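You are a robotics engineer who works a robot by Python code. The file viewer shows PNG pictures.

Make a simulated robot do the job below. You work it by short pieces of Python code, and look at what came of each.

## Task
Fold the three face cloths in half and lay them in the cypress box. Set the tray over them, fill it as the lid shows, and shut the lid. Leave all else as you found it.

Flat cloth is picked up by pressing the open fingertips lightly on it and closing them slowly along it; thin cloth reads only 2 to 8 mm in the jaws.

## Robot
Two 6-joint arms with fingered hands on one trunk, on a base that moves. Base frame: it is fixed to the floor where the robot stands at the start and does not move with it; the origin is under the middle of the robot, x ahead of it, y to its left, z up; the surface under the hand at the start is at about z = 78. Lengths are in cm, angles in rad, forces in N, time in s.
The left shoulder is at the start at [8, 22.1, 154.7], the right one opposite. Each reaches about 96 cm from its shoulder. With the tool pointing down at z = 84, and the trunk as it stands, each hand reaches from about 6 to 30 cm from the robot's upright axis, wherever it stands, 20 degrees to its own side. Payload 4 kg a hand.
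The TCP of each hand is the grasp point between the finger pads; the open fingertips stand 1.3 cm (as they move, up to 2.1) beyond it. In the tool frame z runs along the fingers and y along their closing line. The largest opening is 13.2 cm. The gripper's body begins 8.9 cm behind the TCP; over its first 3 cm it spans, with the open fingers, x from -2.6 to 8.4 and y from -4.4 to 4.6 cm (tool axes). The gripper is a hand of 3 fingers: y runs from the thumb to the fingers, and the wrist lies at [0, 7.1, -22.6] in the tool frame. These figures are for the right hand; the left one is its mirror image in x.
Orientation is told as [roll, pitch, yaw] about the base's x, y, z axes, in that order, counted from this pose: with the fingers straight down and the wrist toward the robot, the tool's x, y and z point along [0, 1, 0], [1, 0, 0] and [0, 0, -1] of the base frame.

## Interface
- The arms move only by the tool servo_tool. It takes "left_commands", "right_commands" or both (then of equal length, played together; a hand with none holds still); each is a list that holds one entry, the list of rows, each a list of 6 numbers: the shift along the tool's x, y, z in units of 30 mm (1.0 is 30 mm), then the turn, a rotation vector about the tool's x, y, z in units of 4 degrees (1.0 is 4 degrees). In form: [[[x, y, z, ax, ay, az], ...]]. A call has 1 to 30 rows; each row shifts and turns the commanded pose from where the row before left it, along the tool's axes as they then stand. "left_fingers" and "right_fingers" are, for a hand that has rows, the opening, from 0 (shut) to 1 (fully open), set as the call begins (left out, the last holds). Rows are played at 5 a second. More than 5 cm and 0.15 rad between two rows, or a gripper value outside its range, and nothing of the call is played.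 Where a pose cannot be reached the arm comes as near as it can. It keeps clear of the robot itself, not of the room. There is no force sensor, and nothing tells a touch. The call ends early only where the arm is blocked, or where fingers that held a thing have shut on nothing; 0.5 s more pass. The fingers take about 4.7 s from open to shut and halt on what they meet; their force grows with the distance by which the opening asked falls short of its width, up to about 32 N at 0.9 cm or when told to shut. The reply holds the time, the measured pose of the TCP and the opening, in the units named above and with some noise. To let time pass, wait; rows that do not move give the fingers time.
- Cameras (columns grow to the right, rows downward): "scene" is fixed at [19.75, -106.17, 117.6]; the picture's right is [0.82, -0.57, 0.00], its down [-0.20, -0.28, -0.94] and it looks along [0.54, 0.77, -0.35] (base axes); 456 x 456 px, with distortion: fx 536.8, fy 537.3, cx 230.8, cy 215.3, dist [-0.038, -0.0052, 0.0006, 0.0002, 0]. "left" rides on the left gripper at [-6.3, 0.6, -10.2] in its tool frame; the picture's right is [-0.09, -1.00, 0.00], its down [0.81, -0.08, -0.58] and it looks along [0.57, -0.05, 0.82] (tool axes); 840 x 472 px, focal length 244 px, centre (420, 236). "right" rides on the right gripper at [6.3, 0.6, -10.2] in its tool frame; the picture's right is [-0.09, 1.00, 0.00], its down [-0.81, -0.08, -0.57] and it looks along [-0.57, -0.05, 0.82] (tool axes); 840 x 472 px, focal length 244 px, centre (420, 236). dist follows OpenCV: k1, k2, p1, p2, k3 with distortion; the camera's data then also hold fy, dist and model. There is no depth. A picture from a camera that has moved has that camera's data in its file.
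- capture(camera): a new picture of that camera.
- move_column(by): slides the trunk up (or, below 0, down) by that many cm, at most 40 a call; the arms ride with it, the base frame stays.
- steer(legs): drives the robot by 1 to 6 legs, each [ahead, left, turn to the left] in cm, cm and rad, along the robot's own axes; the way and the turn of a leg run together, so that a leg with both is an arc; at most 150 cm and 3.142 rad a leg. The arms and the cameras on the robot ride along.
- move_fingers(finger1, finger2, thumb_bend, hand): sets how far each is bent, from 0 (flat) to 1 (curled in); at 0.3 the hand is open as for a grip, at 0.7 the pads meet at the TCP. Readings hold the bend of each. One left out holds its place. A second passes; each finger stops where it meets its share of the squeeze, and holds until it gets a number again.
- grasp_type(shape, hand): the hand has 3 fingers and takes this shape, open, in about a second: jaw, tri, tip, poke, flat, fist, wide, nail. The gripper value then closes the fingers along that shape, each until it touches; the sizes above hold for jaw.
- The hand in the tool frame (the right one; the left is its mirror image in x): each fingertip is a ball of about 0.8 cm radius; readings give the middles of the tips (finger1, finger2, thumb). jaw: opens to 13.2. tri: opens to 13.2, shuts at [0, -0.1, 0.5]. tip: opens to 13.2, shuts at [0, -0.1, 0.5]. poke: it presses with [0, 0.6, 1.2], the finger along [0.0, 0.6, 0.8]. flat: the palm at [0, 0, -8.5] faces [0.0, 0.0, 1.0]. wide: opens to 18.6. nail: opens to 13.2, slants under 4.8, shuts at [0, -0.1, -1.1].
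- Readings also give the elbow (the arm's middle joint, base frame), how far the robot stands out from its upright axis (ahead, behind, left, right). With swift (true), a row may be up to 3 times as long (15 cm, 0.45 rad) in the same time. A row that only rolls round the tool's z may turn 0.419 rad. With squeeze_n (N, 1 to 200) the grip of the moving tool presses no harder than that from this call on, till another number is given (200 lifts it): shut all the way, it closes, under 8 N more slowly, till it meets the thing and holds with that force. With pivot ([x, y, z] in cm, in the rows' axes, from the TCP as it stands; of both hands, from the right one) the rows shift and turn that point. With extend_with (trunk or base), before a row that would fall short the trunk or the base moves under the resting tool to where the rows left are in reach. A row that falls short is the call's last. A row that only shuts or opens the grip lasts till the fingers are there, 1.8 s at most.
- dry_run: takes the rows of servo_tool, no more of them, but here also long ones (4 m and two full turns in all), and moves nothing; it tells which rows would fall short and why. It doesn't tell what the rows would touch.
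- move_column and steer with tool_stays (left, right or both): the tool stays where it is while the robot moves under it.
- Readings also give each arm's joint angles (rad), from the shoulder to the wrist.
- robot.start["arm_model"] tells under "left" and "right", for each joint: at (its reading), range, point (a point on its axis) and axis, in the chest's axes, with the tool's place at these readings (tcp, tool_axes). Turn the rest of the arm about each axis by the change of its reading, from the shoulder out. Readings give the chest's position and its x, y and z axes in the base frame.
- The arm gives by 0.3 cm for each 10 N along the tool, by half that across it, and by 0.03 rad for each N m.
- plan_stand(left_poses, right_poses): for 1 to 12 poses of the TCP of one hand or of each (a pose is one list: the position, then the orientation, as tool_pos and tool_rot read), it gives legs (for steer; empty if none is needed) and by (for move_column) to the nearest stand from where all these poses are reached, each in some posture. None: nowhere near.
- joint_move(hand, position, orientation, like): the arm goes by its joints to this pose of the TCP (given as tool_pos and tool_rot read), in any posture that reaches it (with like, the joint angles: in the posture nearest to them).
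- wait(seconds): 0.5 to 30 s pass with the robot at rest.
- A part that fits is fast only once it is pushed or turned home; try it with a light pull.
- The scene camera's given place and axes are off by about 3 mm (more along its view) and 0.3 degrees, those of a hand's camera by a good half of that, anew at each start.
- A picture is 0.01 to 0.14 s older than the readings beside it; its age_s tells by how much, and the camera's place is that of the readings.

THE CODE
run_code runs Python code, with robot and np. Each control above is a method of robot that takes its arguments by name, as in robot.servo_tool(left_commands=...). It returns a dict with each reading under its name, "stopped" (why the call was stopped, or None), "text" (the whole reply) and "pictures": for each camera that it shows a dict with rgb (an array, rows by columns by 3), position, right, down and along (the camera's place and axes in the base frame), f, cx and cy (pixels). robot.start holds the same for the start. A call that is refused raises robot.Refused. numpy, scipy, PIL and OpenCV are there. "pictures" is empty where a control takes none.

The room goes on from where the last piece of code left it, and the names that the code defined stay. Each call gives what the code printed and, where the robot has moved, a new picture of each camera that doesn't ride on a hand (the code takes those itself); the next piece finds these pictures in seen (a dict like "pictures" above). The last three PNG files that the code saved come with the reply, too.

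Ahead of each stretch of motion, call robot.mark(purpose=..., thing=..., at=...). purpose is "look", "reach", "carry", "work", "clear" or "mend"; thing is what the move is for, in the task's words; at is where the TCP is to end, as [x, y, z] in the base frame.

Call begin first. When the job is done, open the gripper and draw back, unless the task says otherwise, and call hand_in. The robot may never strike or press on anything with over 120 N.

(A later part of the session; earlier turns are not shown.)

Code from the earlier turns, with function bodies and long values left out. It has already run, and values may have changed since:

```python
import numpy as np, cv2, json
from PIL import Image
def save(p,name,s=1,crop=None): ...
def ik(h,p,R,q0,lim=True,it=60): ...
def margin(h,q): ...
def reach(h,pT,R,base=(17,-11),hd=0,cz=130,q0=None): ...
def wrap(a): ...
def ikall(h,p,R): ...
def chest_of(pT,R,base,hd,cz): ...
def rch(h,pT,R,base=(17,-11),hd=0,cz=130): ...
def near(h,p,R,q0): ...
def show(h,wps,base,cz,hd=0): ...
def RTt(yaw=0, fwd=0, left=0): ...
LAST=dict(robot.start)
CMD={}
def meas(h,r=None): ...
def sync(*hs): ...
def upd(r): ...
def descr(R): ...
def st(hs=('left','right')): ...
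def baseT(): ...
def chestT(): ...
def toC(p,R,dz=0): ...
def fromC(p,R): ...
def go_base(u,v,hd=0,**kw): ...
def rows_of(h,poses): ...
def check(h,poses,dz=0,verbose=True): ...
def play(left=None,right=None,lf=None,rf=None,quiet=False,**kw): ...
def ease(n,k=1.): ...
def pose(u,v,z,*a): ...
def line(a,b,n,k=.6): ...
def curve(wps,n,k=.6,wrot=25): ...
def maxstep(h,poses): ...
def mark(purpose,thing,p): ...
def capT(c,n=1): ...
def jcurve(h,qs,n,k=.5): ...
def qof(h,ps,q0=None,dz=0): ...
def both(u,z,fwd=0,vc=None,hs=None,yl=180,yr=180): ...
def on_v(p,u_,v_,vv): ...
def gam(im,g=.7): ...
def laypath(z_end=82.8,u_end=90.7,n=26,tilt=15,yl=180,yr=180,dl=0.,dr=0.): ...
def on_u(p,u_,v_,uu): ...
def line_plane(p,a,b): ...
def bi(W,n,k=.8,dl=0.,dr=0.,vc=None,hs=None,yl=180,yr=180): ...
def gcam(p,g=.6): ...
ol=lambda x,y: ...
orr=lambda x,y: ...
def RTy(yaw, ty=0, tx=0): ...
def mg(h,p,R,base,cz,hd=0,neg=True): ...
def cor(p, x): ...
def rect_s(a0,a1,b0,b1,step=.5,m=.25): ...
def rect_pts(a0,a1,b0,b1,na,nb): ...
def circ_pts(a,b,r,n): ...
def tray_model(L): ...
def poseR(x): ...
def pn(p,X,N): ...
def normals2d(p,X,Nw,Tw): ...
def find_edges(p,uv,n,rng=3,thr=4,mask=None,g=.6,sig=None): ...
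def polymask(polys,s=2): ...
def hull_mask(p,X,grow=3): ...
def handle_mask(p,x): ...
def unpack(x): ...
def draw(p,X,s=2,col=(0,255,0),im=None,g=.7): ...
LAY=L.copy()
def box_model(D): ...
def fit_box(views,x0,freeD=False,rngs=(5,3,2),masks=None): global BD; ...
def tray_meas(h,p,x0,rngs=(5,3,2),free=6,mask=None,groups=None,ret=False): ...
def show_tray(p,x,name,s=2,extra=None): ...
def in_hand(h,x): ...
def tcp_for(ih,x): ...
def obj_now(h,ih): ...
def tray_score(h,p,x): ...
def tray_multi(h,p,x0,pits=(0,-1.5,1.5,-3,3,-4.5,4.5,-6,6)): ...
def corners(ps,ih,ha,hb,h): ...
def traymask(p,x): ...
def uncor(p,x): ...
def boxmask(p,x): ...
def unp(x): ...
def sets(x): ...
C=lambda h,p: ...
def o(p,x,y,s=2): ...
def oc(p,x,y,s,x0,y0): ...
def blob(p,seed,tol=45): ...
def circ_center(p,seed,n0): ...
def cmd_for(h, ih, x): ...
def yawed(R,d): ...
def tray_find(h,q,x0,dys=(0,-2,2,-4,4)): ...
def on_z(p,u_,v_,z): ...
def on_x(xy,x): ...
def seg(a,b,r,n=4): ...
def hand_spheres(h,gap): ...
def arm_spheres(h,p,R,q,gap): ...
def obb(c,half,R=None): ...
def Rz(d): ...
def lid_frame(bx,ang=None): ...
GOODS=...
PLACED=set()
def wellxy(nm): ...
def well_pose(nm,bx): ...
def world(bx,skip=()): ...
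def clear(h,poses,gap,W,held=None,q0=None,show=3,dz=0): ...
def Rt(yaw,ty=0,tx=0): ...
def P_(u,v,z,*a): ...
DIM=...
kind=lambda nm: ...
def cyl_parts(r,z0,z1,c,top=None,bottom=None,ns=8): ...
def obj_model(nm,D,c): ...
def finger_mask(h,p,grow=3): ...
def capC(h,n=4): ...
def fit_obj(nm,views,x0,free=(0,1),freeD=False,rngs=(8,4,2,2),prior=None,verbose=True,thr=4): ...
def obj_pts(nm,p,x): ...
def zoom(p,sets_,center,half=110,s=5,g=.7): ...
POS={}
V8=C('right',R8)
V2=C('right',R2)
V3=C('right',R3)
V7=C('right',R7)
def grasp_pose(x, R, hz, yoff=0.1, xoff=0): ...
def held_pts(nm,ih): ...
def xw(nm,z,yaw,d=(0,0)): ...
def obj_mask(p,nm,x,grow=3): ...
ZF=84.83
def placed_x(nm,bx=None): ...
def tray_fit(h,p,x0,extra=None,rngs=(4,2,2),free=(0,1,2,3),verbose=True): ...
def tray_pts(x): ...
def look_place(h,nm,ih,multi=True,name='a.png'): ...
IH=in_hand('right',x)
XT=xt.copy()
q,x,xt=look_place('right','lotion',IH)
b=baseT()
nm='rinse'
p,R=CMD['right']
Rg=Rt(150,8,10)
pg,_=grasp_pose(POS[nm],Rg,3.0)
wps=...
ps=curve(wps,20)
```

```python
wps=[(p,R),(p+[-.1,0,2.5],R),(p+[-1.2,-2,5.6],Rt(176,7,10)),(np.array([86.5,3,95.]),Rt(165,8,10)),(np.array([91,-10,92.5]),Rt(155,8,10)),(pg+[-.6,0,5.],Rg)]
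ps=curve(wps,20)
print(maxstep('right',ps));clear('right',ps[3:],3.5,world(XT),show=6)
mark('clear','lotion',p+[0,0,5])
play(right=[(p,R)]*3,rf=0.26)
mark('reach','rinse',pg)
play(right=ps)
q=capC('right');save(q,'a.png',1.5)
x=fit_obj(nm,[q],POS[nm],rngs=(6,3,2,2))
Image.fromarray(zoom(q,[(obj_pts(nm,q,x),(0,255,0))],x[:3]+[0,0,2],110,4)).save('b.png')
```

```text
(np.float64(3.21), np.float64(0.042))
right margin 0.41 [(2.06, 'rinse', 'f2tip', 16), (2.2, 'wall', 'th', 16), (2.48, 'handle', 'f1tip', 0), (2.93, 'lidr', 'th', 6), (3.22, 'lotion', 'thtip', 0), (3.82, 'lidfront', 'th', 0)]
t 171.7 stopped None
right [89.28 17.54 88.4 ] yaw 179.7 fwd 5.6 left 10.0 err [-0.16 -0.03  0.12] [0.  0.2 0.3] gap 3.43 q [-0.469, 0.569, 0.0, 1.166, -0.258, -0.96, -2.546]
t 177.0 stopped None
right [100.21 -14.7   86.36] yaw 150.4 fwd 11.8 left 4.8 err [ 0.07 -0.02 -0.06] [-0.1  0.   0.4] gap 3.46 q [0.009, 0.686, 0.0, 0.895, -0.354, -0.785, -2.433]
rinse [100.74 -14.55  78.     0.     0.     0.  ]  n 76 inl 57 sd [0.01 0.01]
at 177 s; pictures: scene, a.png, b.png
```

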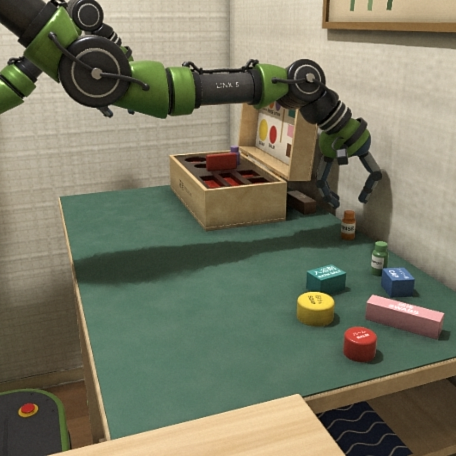

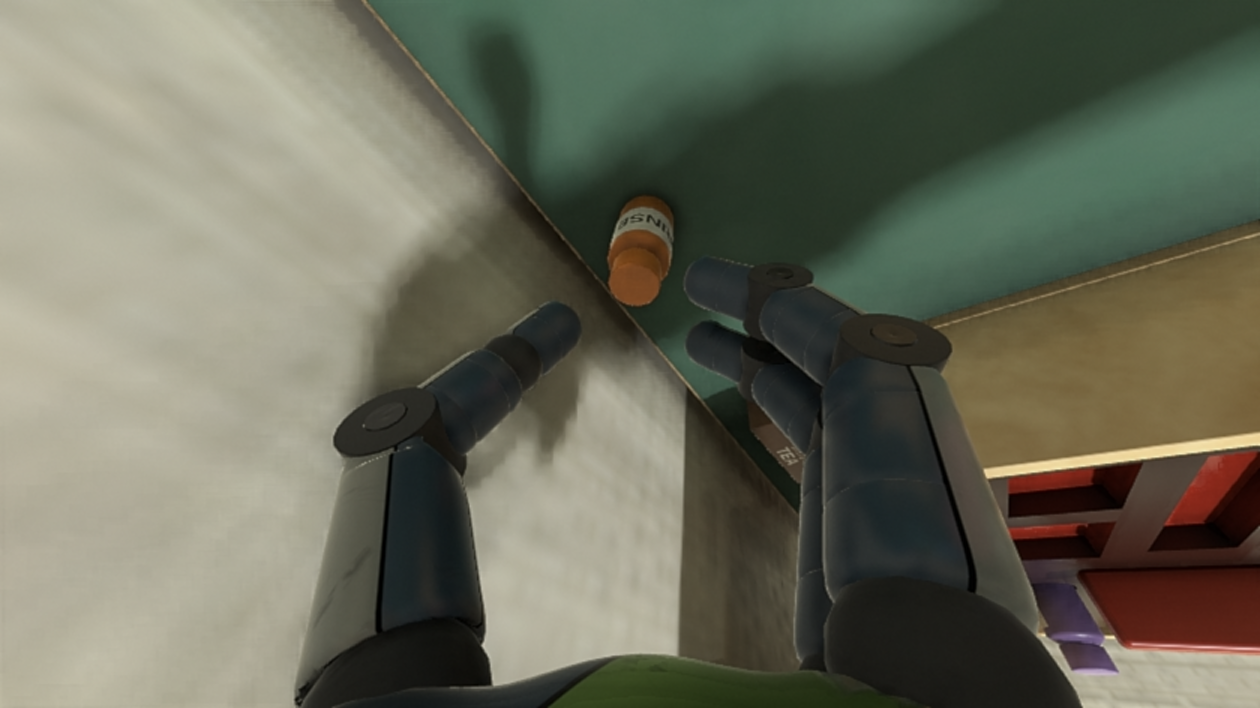

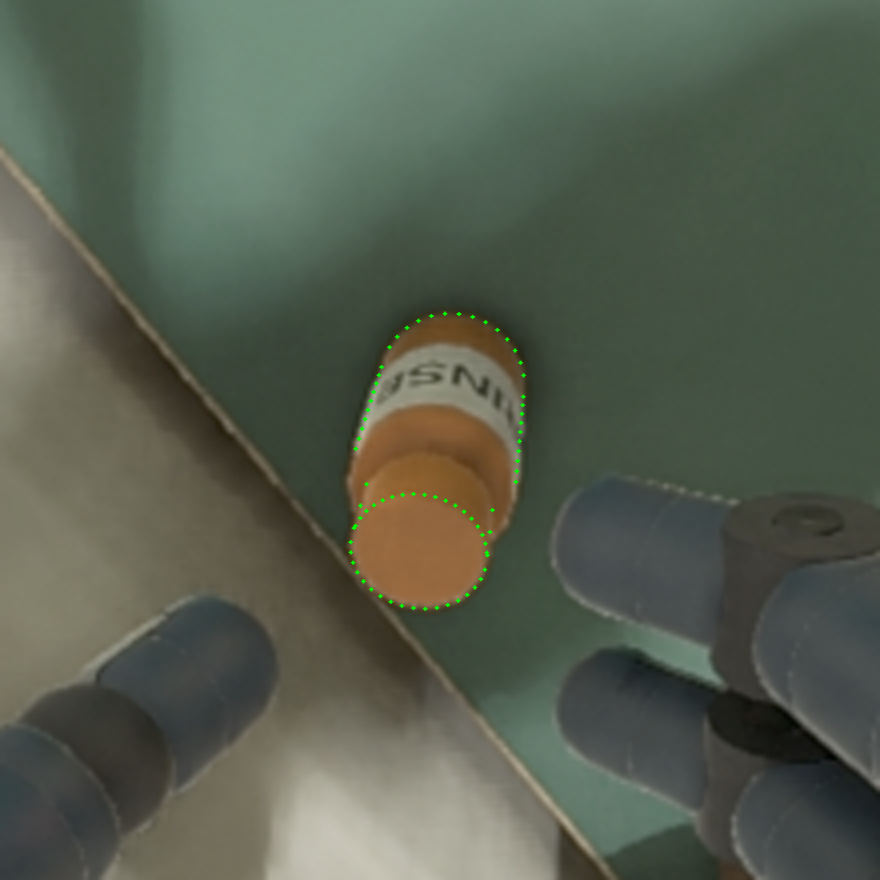

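```python
print('lotion in hand: axis point at 3 cm',IH[0]+IH[1]@[0,0,3.0])
POS[nm]=x;pg,_=grasp_pose(x,Rg,3.0)
ps=curve([CMD['right'],(pg+[0,0,2.4],Rg),(pg,Rg)],7)
mark('reach','rinse',pg)
play(right=ps)
play(right=[ps[-1]]*4,rf=0,squeeze_n=8)
q=capC('right')
x=fit_obj(nm,[q],POS[nm],free=(0,1,2,4,5),prior=[.5,.5,.06,3,4,4],rngs=(6,3,2,2))
Image.fromarray(zoom(q,[(obj_pts(nm,q,x),(0,255,0))],x[:3]+[0,0,2],110,4)).save('b.png')
```

```text
lotion in hand: axis point at 3 cm [0.01469316 0.10476833 0.30616541]
t 178.9 stopped None
right [100.88 -14.67  81.36] yaw 150.4 fwd 11.9 left 4.9 err [ 0.14 -0.04 -0.06] [ 0.  -0.   0.4] gap 3.46 q [0.009, 0.775, 0.0, 0.583, -0.466, -0.581, -2.292]
t 181.6 stopped None
right [100.81 -14.68  81.37] yaw 150.4 fwd 11.8 left 4.8 err [ 0.07 -0.05 -0.05] [-0.1  0.   0.4] gap 2.06 q [0.009, 0.77, 0.0, 0.593, -0.461, -0.585, -2.297]
rinse [101.05 -14.58  77.93   0.    -1.81  -2.27]  n 62 inl 48 sd [0.02 0.01 0.02 0.19 0.19]
at 182 s; pictures: scene, b.png
```

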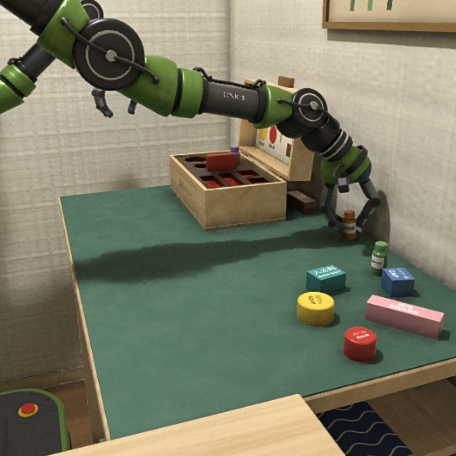

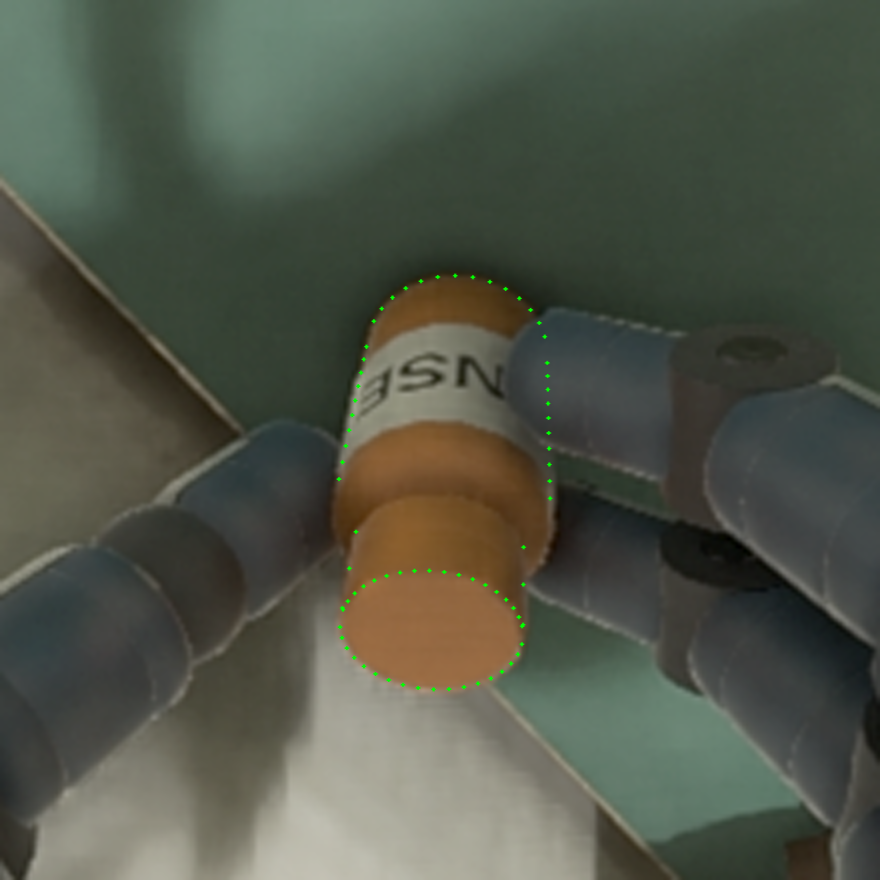

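```python
IH=in_hand('right',x);yw=x[3]+(176-150.4)
pe,Re=tcp_for(IH,xw(nm,86.55,yw));print(pe,descr(Re))
p,R=CMD['right']
wps=[(p,R),(p+[-.4,0,3.],R),(np.array([92.5,-11,92.]),Rt(155,8,10)),(np.array([86.5,3,95.6]),Rt(165,8,10)),(np.array([87.3,17,95.6]),Rt(174,7,10)),(pe+[-.3,-.2,3.],Re),(pe,Re)]
ps=curve(wps,26)
print(maxstep('right',ps));check('right',ps)
clear('right',ps[3:],2.0,world(XT,(nm,)),held=held_pts(nm,IH),show=6)
```

```text
[89.24966087 21.36753922 89.99296012] yaw 176.0 fwd 5.9 left 10.0
(np.float64(2.91), np.float64(0.029))
right n 26 min margin 0.39 max step 0.14 end q [-0.53  0.64  0.    1.08 -0.35 -0.99 -2.4 ]
right margin 0.39 [(0.52, 'tray', 'HELD', 22), (0.85, 'lotion', 'f1tip', 22), (2.25, 'rimb', 'HELD', 22), (2.47, 'handle', 'HELD', 15), (2.48, 'lidback', 'thtip', 22), (3.08, 'lidfront', 'palm', 21)]
at 182 s; pictures: none, as the robot has not moved
```

```python
mark('carry','rinse',tcp_for(IH,xw(nm,ZF,yw))[0])
play(right=ps)
q,x,xt=look_place('right',nm,IH)
```

```text
t 187.5 stopped None
right [89.12 21.3  89.99] yaw 176.3 fwd 5.7 left 10.3 err [-0.13 -0.07 -0.  ] [0.2 0.2 0.3] gap 2.11 q [-0.531, 0.632, 0.0, 1.108, -0.34, -1.002, -2.41]
rinse [89.1  21.49 86.6  25.93 -0.    0.82]  n 60 inl 44 sd [0.02 0.02 0.02 0.24 0.2 ]
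tray [ 84.64  13.79  86.07 -90.97] n 37 inl 35
predicted [89.11 21.55 86.55 25.93  0.29  0.03] | off well [-0.17 -0.03] height 0.53 dyaw 26.91
at 187 s; pictures: scene, a.png
```

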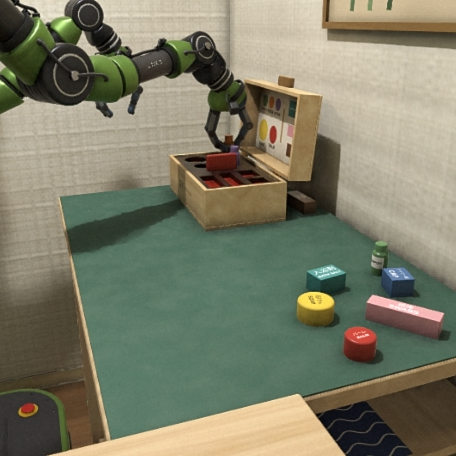

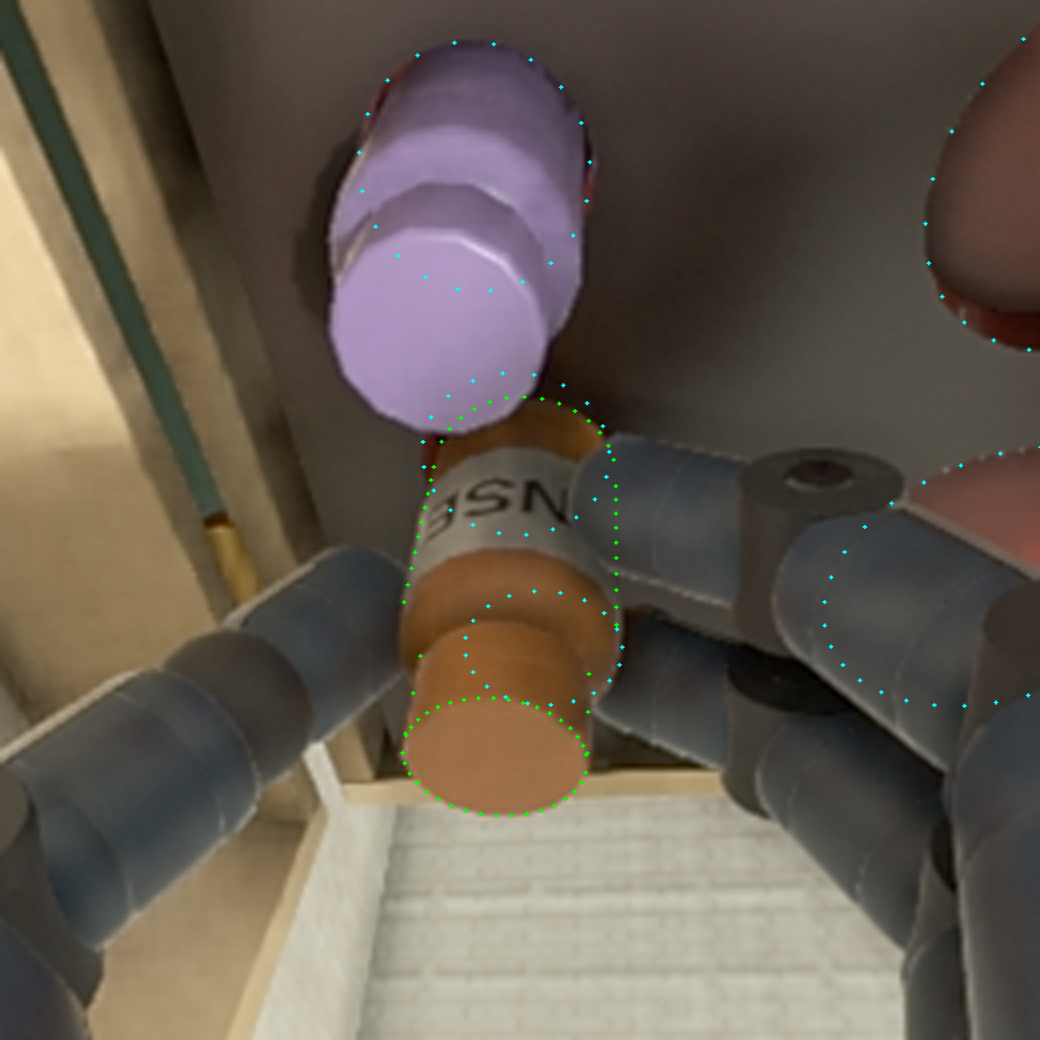

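```python
def seat(h,nm,x,xt,yw,zend,zmid=86.25,n=(2,4)):
    global XT
    ih=in_hand(h,x);XT=xt.copy()
    a=cmd_for(h,ih,xw(nm,zmid,yw));b=cmd_for(h,ih,xw(nm,zend,yw))
    ps=line(CMD[h],a,n[0],.3)+line(a,b,n[1])
    print('shift',(a[0]-CMD[h][0]).round(2),descr(a[1]))
    return ih,ps
IH,ps=seat('right',nm,x,xt,x[3],85.02)
clear('right',ps,2.1,world(XT,(nm,)))
play(right=ps)
q,x,xt=look_place('right',nm,IH)
```

```text
shift [ 0.13  0.   -0.35] yaw 176.0 fwd 6.6 left 10.4
right margin 0.60 [(0.71, 'tray', 'f1tip', 5), (0.91, 'lotion', 'f1tip', 5), (1.19, 'rimb', 'thtip', 5)]
t 189.6 stopped None
right [89.23 21.39 88.4 ] yaw 176.3 fwd 6.6 left 10.4 err [-0.15  0.02 -0.01] [-0.  -0.   0.3] gap 2.11 q [-0.534, 0.625, 0.0, 1.07, -0.361, -0.946, -2.384]
rinse [89.27 21.55 85.11 25.95  0.01 -0.63]  n 51 inl 44 sd [0.03 0.04 0.02 0.27 0.28]
tray [ 84.64  13.79  86.07 -91.01] n 35 inl 31
predicted [89.26 21.59 85.01 25.95 -0.31 -0.06] | off well [-0.01  0.03] height -0.96 dyaw 26.96
at 190 s; pictures: scene, a.png
```

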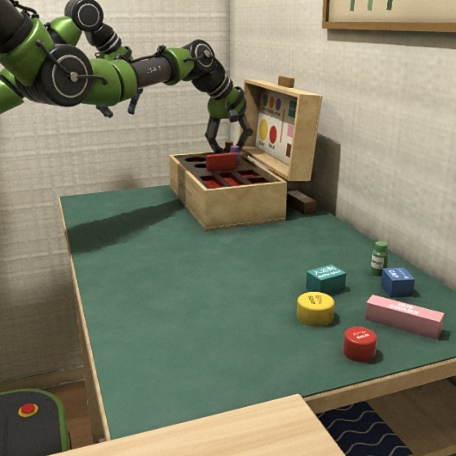

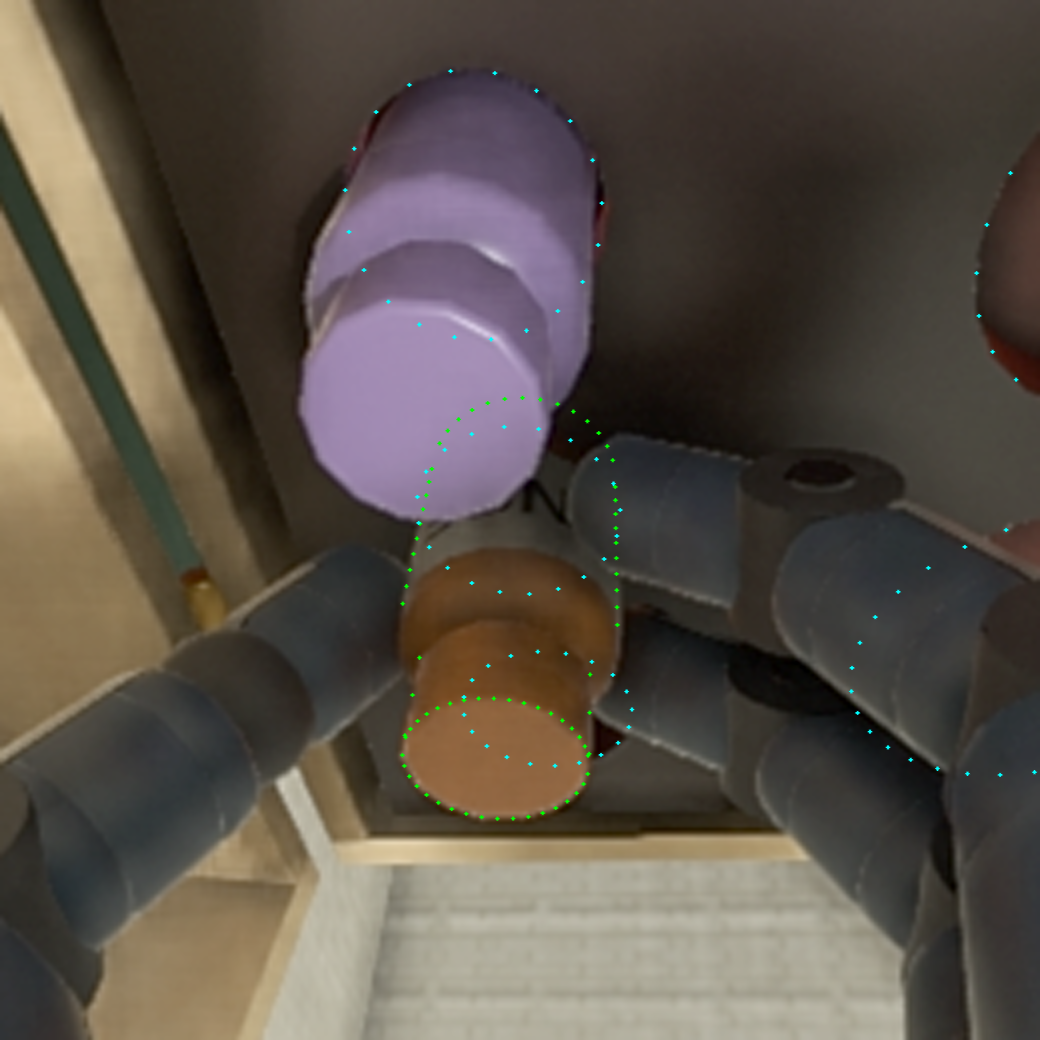

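```python
PLACED.add('rinse');nm='shampoo'
p,R=CMD['right'];Rg=Rt(140,8,10);pg,_=grasp_pose(POS[nm],Rg,3.0)
wps=[(p,R),(p+[-.1,0,2.5],R),(p+[-1.2,-1.5,5.6],Rt(174,7,10)),(np.array([86.5,3,95.]),Rt(163,8,10)),(np.array([90,-17,93]),Rt(148,8,10)),(pg+[-.6,0.2,5.],Rg)]
ps=curve(wps,22)
print(maxstep('right',ps));check('right',ps);ok=clear('right',ps[3:],3.5,world(XT),show=6)
mark('clear','rinse',p+[0,0,5])
play(right=[(p,R)]*3,rf=0.26)
mark('reach','shampoo',pg)
play(right=ps)
q=capC('right');Vs=q;save(q,'a.png',1.5)
x=fit_obj(nm,[q],POS[nm],rngs=(6,3,2,2))
Image.fromarray(zoom(q,[(obj_pts(nm,q,x),(0,255,0))],x[:3]+[0,0,2],110,4)).save('b.png')
```

```text
(np.float64(3.73), np.float64(0.045))
right n 22 min margin 0.42 max step 0.11 end q [ 0.24  0.65  0.    0.95 -0.3  -0.79 -2.5 ]
right margin 0.42 [(2.08, 'shampoo', 'f1tip', 18), (3.19, 'lidr', 'th', 6), (3.25, 'handle', 'f1tip', 2), (3.36, 'lotion', 'thtip', 0), (3.61, 'rinse', 'thtip', 0), (3.96, 'lidfront', 'th', 0)]
t 191.2 stopped None
right [89.34 21.3  88.4 ] yaw 176.2 fwd 6.6 left 10.4 err [-0.04 -0.07 -0.01] [-0.  -0.   0.2] gap 3.53 q [-0.532, 0.627, 0.0, 1.068, -0.36, -0.944, -2.386]
t 196.3 stopped None
right [ 96.96 -30.05  86.4 ] yaw 140.3 fwd 12.4 left 2.5 err [ 0.11 -0.2  -0.02] [-0.2  0.1  0.3] gap 3.53 q [0.236, 0.641, 0.0, 0.977, -0.297, -0.803, -2.517]
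shampoo [ 97.38 -29.91  78.     0.     0.     0.  ]  n 76 inl 52 sd [0.01 0.01]
at 196 s; pictures: scene, a.png, b.png
```

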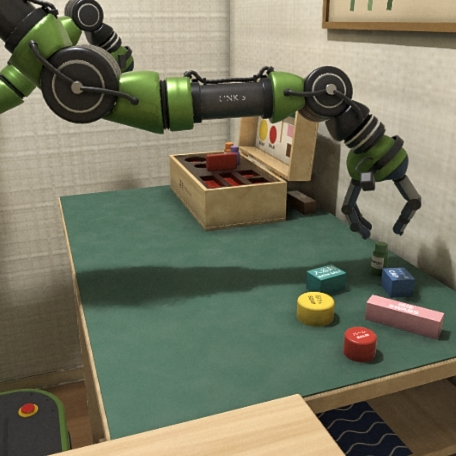

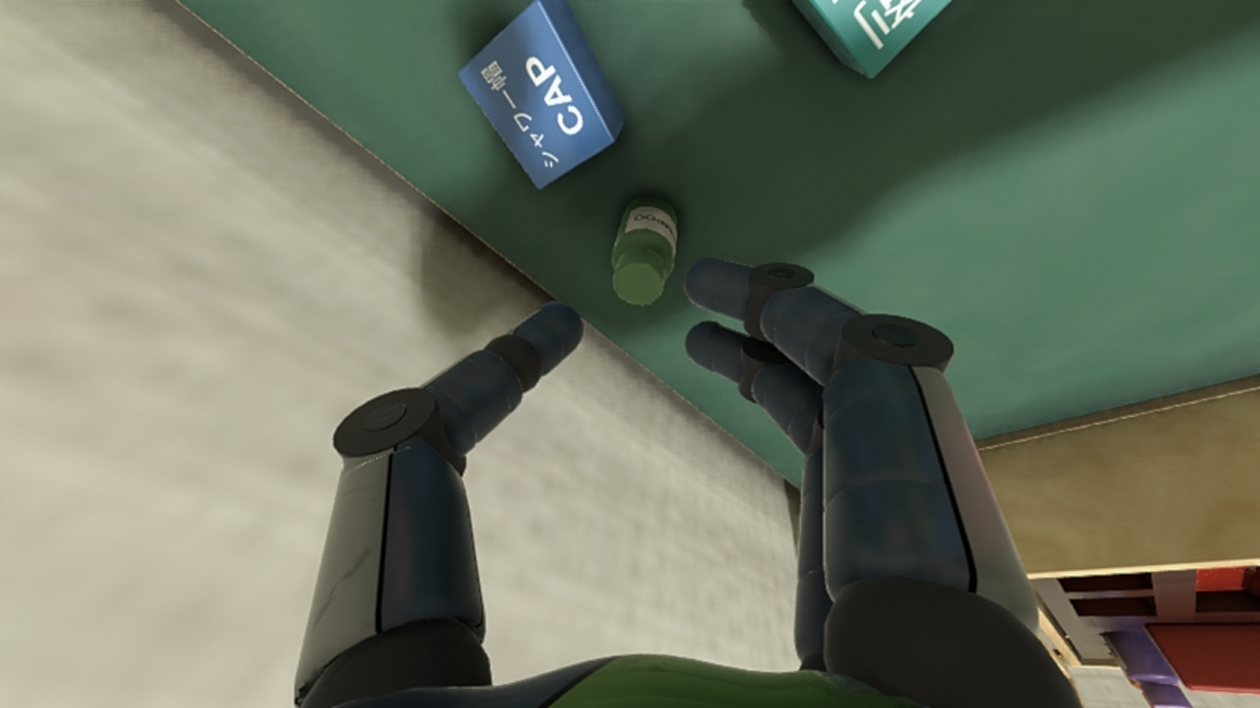

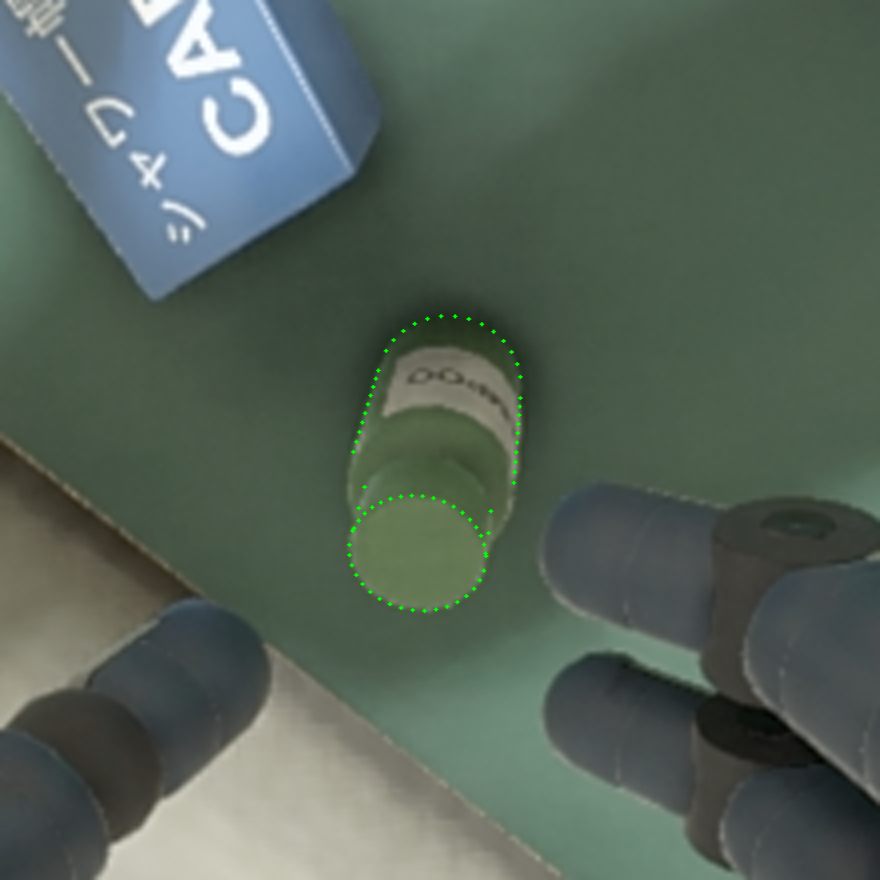

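```python
POS[nm]=x;pg,_=grasp_pose(x,Rg,3.0);e=meas('right')[0]-CMD['right'][0];pg=pg-np.array([e[0],e[1],0])*.7
ps=curve([CMD['right'],(pg+[0,0,2.4],Rg),(pg,Rg)],7)
play(right=ps)
play(right=[ps[-1]]*4,rf=0,squeeze_n=8)
q=capC('right');Vs2=q
x=fit_obj(nm,[q],POS[nm],free=(0,1,2,4,5),prior=[.5,.5,.06,3,4,4],rngs=(6,3,2,2))
Image.fromarray(zoom(q,[(obj_pts(nm,q,x),(0,255,0))],x[:3]+[0,0,2],110,4)).save('b.png')
IH=in_hand('right',x);yw=x[3]+(174-140.3)
pe,Re=tcp_for(IH,xw(nm,86.55,yw));pe=pe+[.13,.03,0];print(pe,descr(Re))
p,R=CMD['right']
wps=[(p,R),(p+[-.4,0.2,3.],R),(np.array([91,-18,92.]),Rt(148,8,10)),(np.array([86.5,3,95.6]),Rt(162,8,10)),(np.array([87.3,21,95.6]),Rt(172,7,10)),(pe+[-.3,-.1,3.],Re),(pe,Re)]
ps=curve(wps,28)
print(maxstep('right',ps));check('right',ps)
clear('right',ps[3:],2.0,world(XT,(nm,)),held=held_pts(nm,IH),show=6)
```

```text
t 198.9 stopped None
right [ 97.43 -29.93  81.37] yaw 140.3 fwd 12.4 left 2.5 err [ 0.14 -0.08 -0.05] [-0.2  0.1  0.3] gap 3.53 q [0.232, 0.695, 0.0, 0.733, -0.375, -0.625, -2.414]
t 200.9 stopped None
right [ 97.41 -29.9   81.38] yaw 140.3 fwd 12.4 left 2.5 err [ 0.12 -0.04 -0.04] [-0.2  0.1  0.3] gap 1.97 q [0.232, 0.693, 0.0, 0.735, -0.375, -0.627, -2.414]
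shampoo [ 97.59 -29.92  77.87   0.    -1.82  -1.25]  n 60 inl 48 sd [0.02 0.01 0.03 0.19 0.23]
[89.44054742 25.42393522 90.06129947] yaw 174.0 fwd 7.0 left 9.8
(np.float64(3.17), np.float64(0.034))
right n 28 min margin 0.42 max step 0.11 end q [-0.59  0.72  0.    0.94 -0.46 -0.96 -2.26]
right margin 0.42 [(0.52, 'tray', 'HELD', 24), (1.02, 'rinse', 'f1tip', 24), (1.66, 'riml', 'HELD', 24), (2.07, 'rimb', 'HELD', 24), (2.28, 'lotion', 'HELD', 17), (2.42, 'handle', 'HELD', 16)]
at 201 s; pictures: scene, b.png
```

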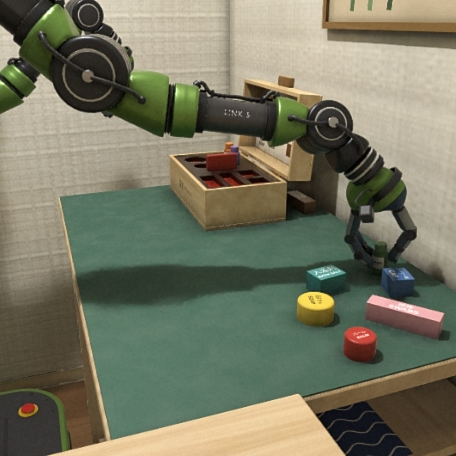

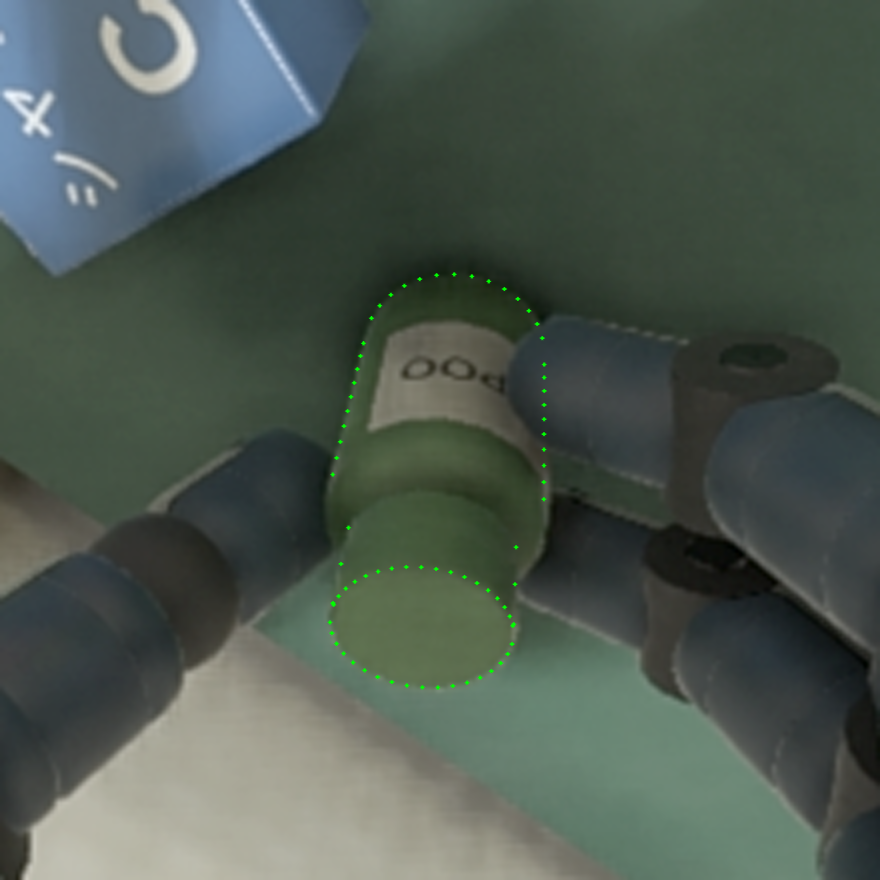

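```python
mark('carry','shampoo',tcp_for(IH,xw(nm,ZF,yw))[0])
play(right=ps)
q,x,xt=look_place('right',nm,IH)
```

```text
t 207.9 stopped None
right [89.36 25.3  89.99] yaw 174.3 fwd 6.9 left 9.9 err [-0.08 -0.13 -0.07] [0.1 0.  0.3] gap 2.04 q [-0.593, 0.71, 0.0, 0.965, -0.442, -0.969, -2.269]
shampoo [89.38 25.41 86.57 34.04  0.81 -0.37]  n 55 inl 48 sd [0.02 0.02 0.02 0.2  0.22]
tray [ 84.68  13.82  86.06 -90.65] n 39 inl 32
predicted [89.39 25.43 86.48 34.04  0.1  -0.01] | off well [ 0.06 -0.17] height 0.51 dyaw 34.68
at 208 s; pictures: scene, a.png
```

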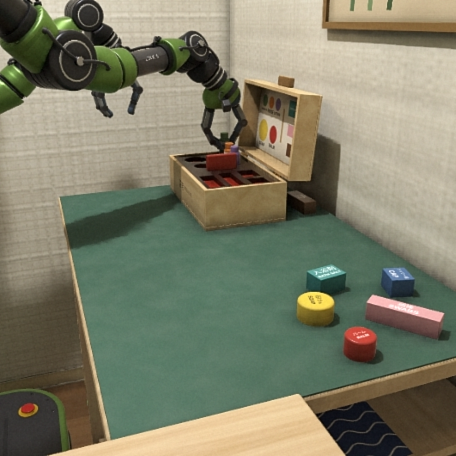

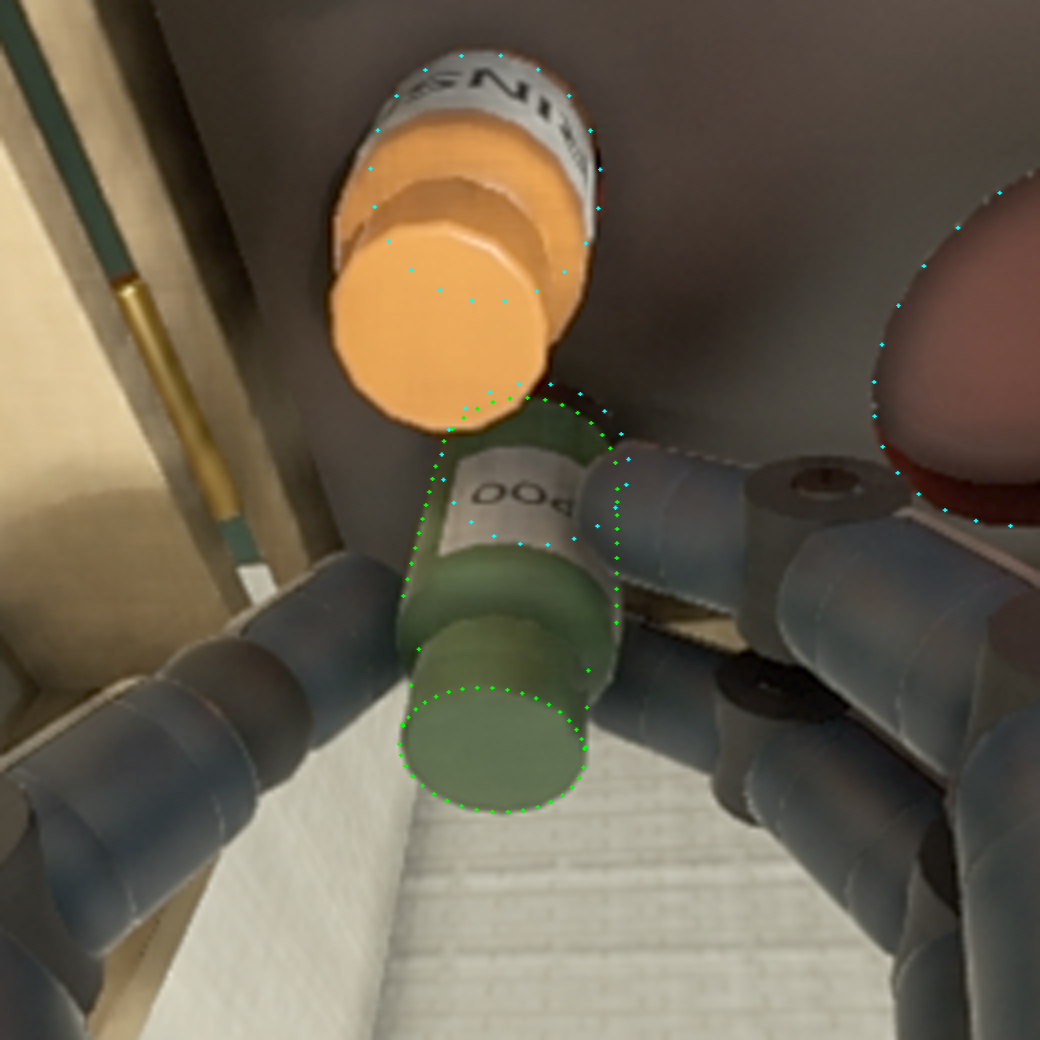

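```python
IH,ps=seat('right',nm,x,xt,x[3],85.05)
clear('right',ps,2.1,world(XT,(nm,)))
play(right=ps)
q,x,xt=look_place('right',nm,IH)
```

```text
shift [-0.07  0.23 -0.32] yaw 174.1 fwd 7.1 left 8.9
right margin 0.75 [(0.85, 'tray', 'f1tip', 5), (1.09, 'rinse', 'f1tip', 0), (1.27, 'riml', 'f2tip', 5)]
t 209.7 stopped None
right [89.3  25.55 88.45] yaw 174.4 fwd 6.8 left 8.7 err [-0.07 -0.1  -0.09] [-0.2  0.3  0.3] gap 2.04 q [-0.604, 0.726, 0.0, 0.894, -0.476, -0.934, -2.238]
shampoo [89.26 25.54 85.06 34.03 -0.12  0.81]  n 47 inl 41 sd [0.02 0.03 0.03 0.25 0.26]
tray [ 84.66  13.83  86.05 -90.67] n 35 inl 26
predicted [89.31 25.59 85.03 34.03 -0.12  0.39] | off well [-0.04 -0.05] height -1.0 dyaw 34.7
at 210 s; pictures: scene, a.png
```

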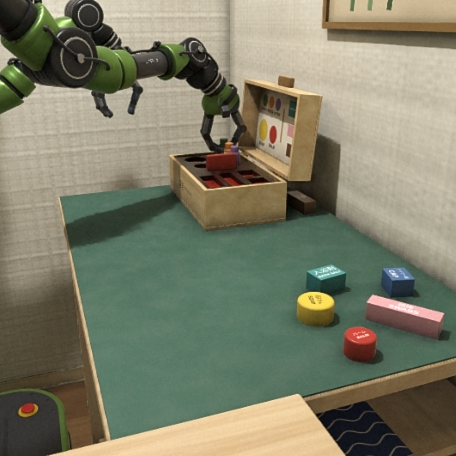

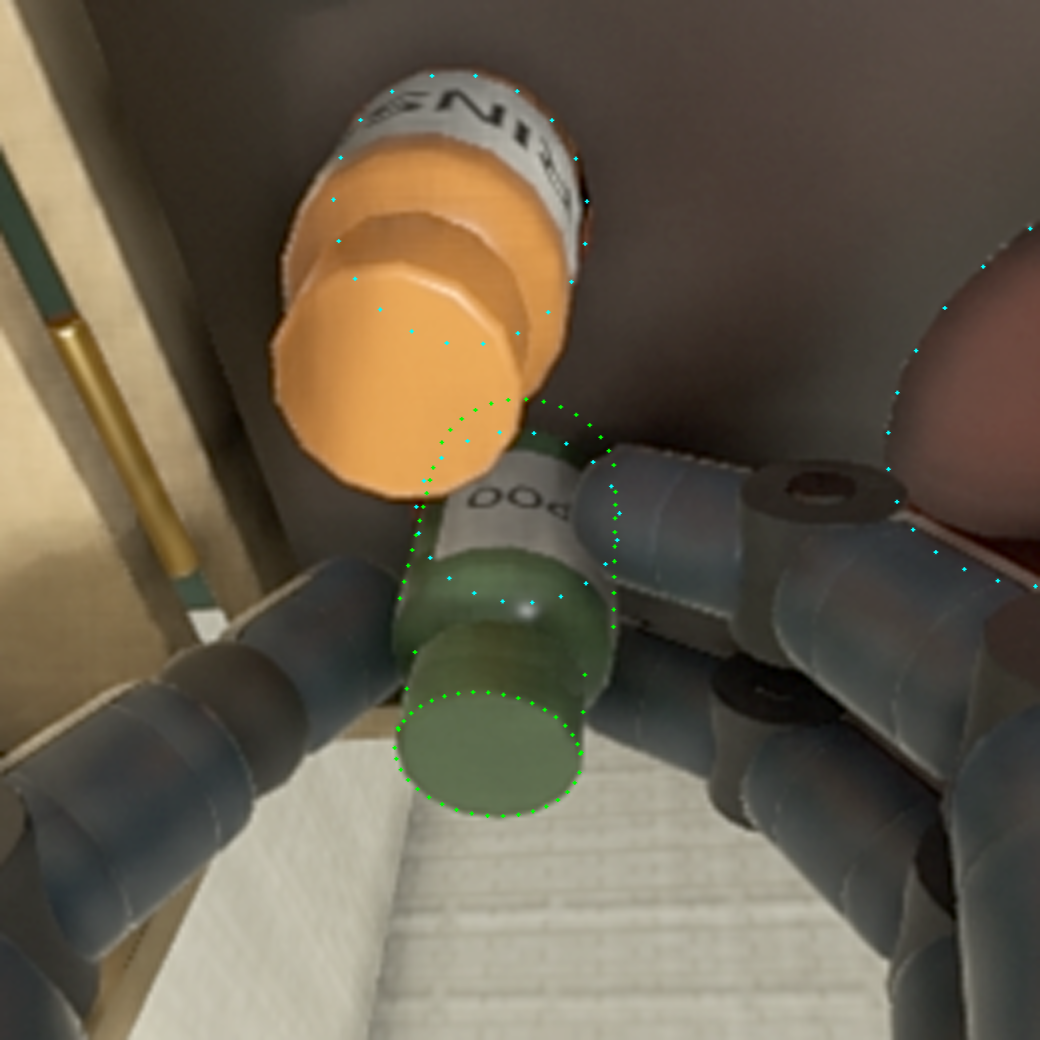

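```python
PLACED.add('shampoo');XT=xt.copy();XT[:4]=[84.66,13.83,86.04,-90.75]
xs,D=fit_obj('salt',[V8,V2,V3,V7,Vs],[86.2,-31.7,78,99],free=(0,1,3),freeD=True,rngs=(6,4,2,2))
xc,Dc=fit_obj('cap',[V8,V2,V3,V7,Vs,Vs2],[96.5,-36.2,78,-14],free=(0,1,3),freeD=True,rngs=(6,4,2,2))
ims=[zoom(p,[(obj_pts('salt',p,xs),(0,255,0))],xs[:3]+[0,0,1.5],50,4) for p in (V8,V2,V3,V7)]
Image.fromarray(np.hstack([cv2.resize(i,(400,400)) for i in ims])).save('a.png')
print(LAY)
for ty in (0,3,5,8):
  for tx in (0,5,10):
    R=Rt(xs[3],ty,tx);p,_=grasp_pose(xs,R,2.1,0)
    print(ty,tx,'pick',mg('right',p,R,(20.42,9.6),137.6),end=' | ')
    R=Rt(XT[3]+270,ty,tx);p,_=grasp_pose(placed_x('salt')+[0,0,.3,0,0,0],R,2.1,0)
    clear('right',[(p,R)],4.4,world(XT,('salt',)),show=5)
```

```text
salt [ 86.19 -31.85  78.    99.25   0.     0.  ] [1.78 2.47 3.06] n 206 inl 151 sd [0.01 0.01 0.17 0.01 0.01 0.02]
cap [ 96.33 -36.25  78.   -14.72   0.     0.  ] [1.79 2.09 3.02] n 264 inl 208 sd [0.01 0.   0.12 0.   0.   0.01]
[ 14.6394963    7.80918755  11.21750635   4.60906956   2.24224393   1.92037503   4.89410463   4.6032485    2.62348323   1.92588719   8.10816192  -0.39105104
   5.15143289   1.43278768   8.1055896   -4.80518522   4.4526729    1.6421304  -11.81194269   4.50345996   1.41071326  -7.80631005   4.49761534   1.40552994
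  -3.81484517   4.49813895   1.40302392 -11.02353203  -2.99675755   2.70785035  -4.72490153  -2.99505256   2.11742774]
0 0 pick  0.72/5 | right margin 0.30 [(-0.26, 'rimb', 'thtip', 0), (-0.13, 'lidback', 'th', 0), (0.29, 'tray', 'thtip', 0), (2.24, 'handle', 'f2', 0), (2.99, 'lidfront', 'palm', 0)]
0 5 pick  0.75/5 | right margin 0.28 [(-0.25, 'rimb', 'thtip', 0), (-0.13, 'lidback', 'th', 0), (0.25, 'tray', 'f1tip', 0), (2.38, 'handle', 'f2tip', 0), (2.99, 'lidpanel', 'th', 0)]
0 10 pick  0.80/5 | right margin 0.26 [(-0.25, 'rimb', 'thtip', 0), (-0.14, 'lidback', 'th', 0), (0.14, 'tray', 'f1tip', 0), (2.39, 'handle', 'f2tip', 0), (2.98, 'lidpanel', 'th', 0)]
3 0 pick  0.72/5 | right margin 0.31 [(-0.11, 'rimb', 'thtip', 0), (0.07, 'lidback', 'thtip', 0), (0.19, 'tray', 'f1tip', 0), (2.24, 'handle', 'f2', 0), (3.29, 'lidpanel', 'th', 0)]
3 5 pick  0.76/5 | right margin 0.29 [(-0.11, 'rimb', 'thtip', 0), (0.06, 'lidback', 'thtip', 0), (0.09, 'tray', 'f1tip', 0), (2.38, 'handle', 'f2tip', 0), (3.29, 'lidpanel', 'th', 0)]
3 10 pick  0.81/5 | right margin 0.27 [(-0.11, 'rimb', 'thtip', 0), (-0.01, 'tray', 'f1tip', 0), (0.06, 'lidback', 'thtip', 0), (2.39, 'handle', 'f2tip', 0), (3.28, 'lidpanel', 'th', 0)]
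5 0 pick  0.72/5 | right margin 0.32 [(-0.0, 'rimb', 'thtip', 0), (0.09, 'tray', 'f1tip', 0), (0.14, 'lidback', 'thtip', 0), (2.24, 'handle', 'f2', 0), (3.5, 'lidpanel', 'th', 0)]
5 5 pick  0.76/5 | right margin 0.30 [(-0.02, 'tray', 'f1tip', 0), (-0.0, 'rimb', 'thtip', 0), (0.13, 'lidback', 'thtip', 0), (2.38, 'handle', 'f2tip', 0), (3.5, 'lidpanel', 'th', 0)]
5 10 pick  0.81/5 | right margin 0.28 [(-0.12, 'tray', 'f1tip', 0), (-0.0, 'rimb', 'thtip', 0), (0.13, 'lidback', 'thtip', 0), (2.39, 'handle', 'f2tip', 0), (3.49, 'lidpanel', 'th', 0)]
8 0 pick  0.72/5 | right margin 0.35 [(-0.07, 'tray', 'f1tip', 0), (0.15, 'rimb', 'thtip', 0), (0.26, 'lidback', 'thtip', 0), (2.24, 'handle', 'f2', 0), (3.83, 'lidpanel', 'th', 0)]
8 5 pick  0.77/5 | right margin 0.32 [(-0.17, 'tray', 'f1tip', 0), (0.15, 'rimb', 'thtip', 0), (0.26, 'lidback', 'thtip', 0), (2.38, 'handle', 'f2tip', 0), (3.82, 'lidpanel', 'th', 0)]
8 10 pick  0.82/5 | right margin 0.29 [(-0.27, 'tray', 'f1tip', 0), (0.15, 'rimb', 'thtip', 0), (0.26, 'lidback', 'thtip', 0), (2.39, 'handle', 'f2tip', 0), (3.81, 'lidpanel', 'th', 0)]
at 210 s; pictures: a.png
```

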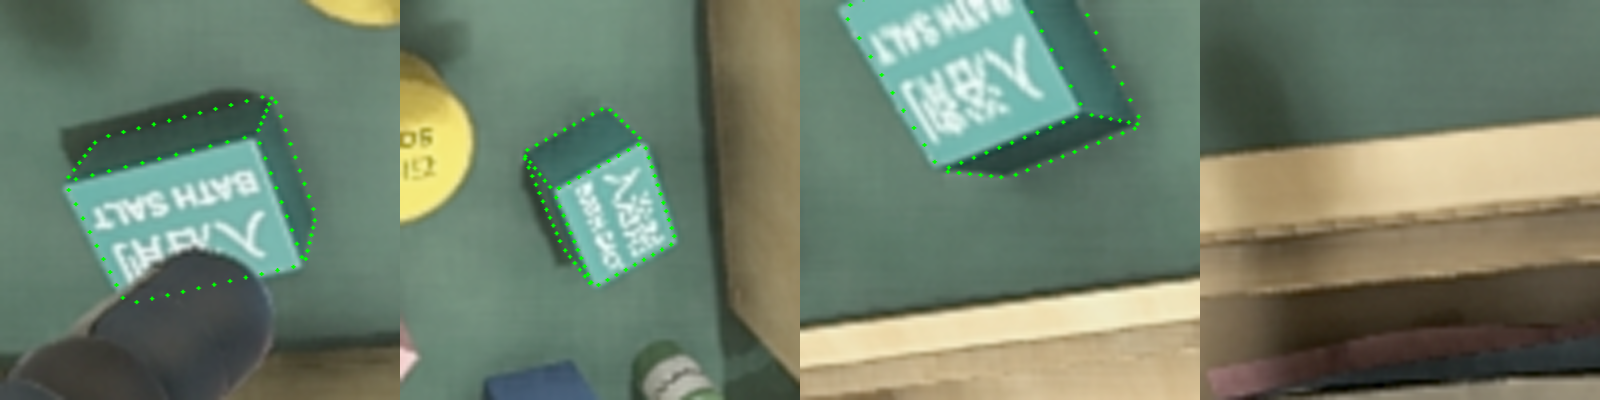

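```python
DIM['salt']=np.array([1.79,2.49,3.02]);DIM['cap']=np.array([1.79,2.09,3.02])
POS['salt']=xs;POS['cap']=xc;nm='salt'
GOODS['salt']=obb(xs[:3]+[0,0,1.5],(1.8,2.5,1.5),Rz(xs[3]));GOODS['cap']=obb(xc[:3]+[0,0,1.5],(1.8,2.1,1.5),Rz(xc[3]))
p,R=CMD['right'];Rg=Rt(xs[3],6,0);pg,_=grasp_pose(xs,Rg,2.3,0)
up=[(p,R),(p+[-.1,0,2.5],R),(p+[-.8,-.6,5.],Rt(172,7,8))]
wps=up+[(np.array([85.5,4,95.]),Rt(148,7,5)),(np.array([85.5,-18,92]),Rt(115,6,1)),(pg+[0,0.2,5.],Rg)]
ps=curve(wps,22)
print(maxstep('right',ps));check('right',ps);ok=clear('right',ps[4:],5,world(XT),show=6)
clear('right',[(pg,Rg)],5,world(XT,(nm,)),q0=ok,show=4)
print([ (a[0]).round(1).tolist() for a in ps[:6]])
```

```text
(np.float64(4.25), np.float64(0.1))
right n 22 min margin 0.47 max step 0.10 end q [ 0.18  0.55  0.    1.12 -0.76 -1.4  -1.88]
right margin 0.47 [(3.37, 'handle', 'f1tip', 2), (3.45, 'salt', 'f1tip', 17), (3.56, 'rinse', 'thtip', 0), (3.83, 'lotion', 'thtip', 1), (4.25, 'lidfront', 'th', 0), (4.41, 'shampoo', 'f2tip', 0)]
right margin 0.72 [(1.11, 'table', 'f1tip', 0), (3.35, 'soap', 'thtip', 0), (3.68, 'swabs', 'th', 0), (6.48, 'cap', 'th', 0)]
[[89.3, 25.7, 89.9], [89.2, 25.6, 91.8], [88.5, 25.0, 93.6], [88.0, 23.7, 94.0], [87.4, 21.5, 94.3], [86.8, 18.5, 94.6]]
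at 210 s; pictures: none, as the robot has not moved
```

```python
def release(h,nm,opening,wps,n=5,wait=3):
    p,R=CMD[h];ps=[(p,R)]*wait+curve([(p,R)]+wps,n)
    mark('clear',nm,wps[-1][0])
    return play(**{h:ps,('rf' if h=='right' else 'lf'):opening})
release('right','shampoo',0.26,up[1:],5)
ps=curve([CMD['right']]+wps[3:],19)
print(maxstep('right',ps));clear('right',ps,5,world(XT),show=4)
mark('reach','bath salt',pg)
play(right=ps,rf=0.38)
q=capC('right');Vt=q;save(q,'a.png',1.5)
x,D=fit_obj(nm,[q],POS[nm],free=(0,1,3),freeD=True,rngs=(6,3,2,2))
x=fit_obj(nm,[q],POS[nm],free=(0,1,3),rngs=(6,3,2,2))
Image.fromarray(zoom(q,[(obj_pts(nm,q,x),(0,255,0))],x[:3]+[0,0,2],110,4)).save('b.png')
```

```text
t 212.7 stopped None
right [88.49 24.9  93.46] yaw 172.2 fwd 7.9 left 7.1 err [-0.09 -0.15 -0.08] [0.  0.1 0.2] gap 3.48 q [-0.618, 0.7, 0.0, 1.086, -0.494, -1.107, -2.274]
(np.float64(4.05), np.float64(0.106))
right margin 0.47 [(3.22, 'rinse', 'thtip', 0), (3.37, 'handle', 'f1tip', 4), (3.41, 'shampoo', 'thtip', 0), (3.45, 'salt', 'f1tip', 18)]
t 217.5 stopped None
right [ 86.37 -31.8   85.66] yaw 99.6 fwd 0.8 left -6.0 err [ 0.19 -0.19 -0.06] [-0.1  0.2  0.3] gap 4.99 q [0.175, 0.548, 0.0, 1.131, -0.759, -1.408, -1.888]
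salt [ 86.13 -31.81  78.    99.55   0.     0.  ] [1.8 2.5 3. ] n 59 inl 57 sd None
salt [ 86.12 -31.81  78.    99.5    0.     0.  ]  n 59 inl 56 sd [0.01 0.01 0.22]
at 218 s; pictures: scene, a.png, b.png
```

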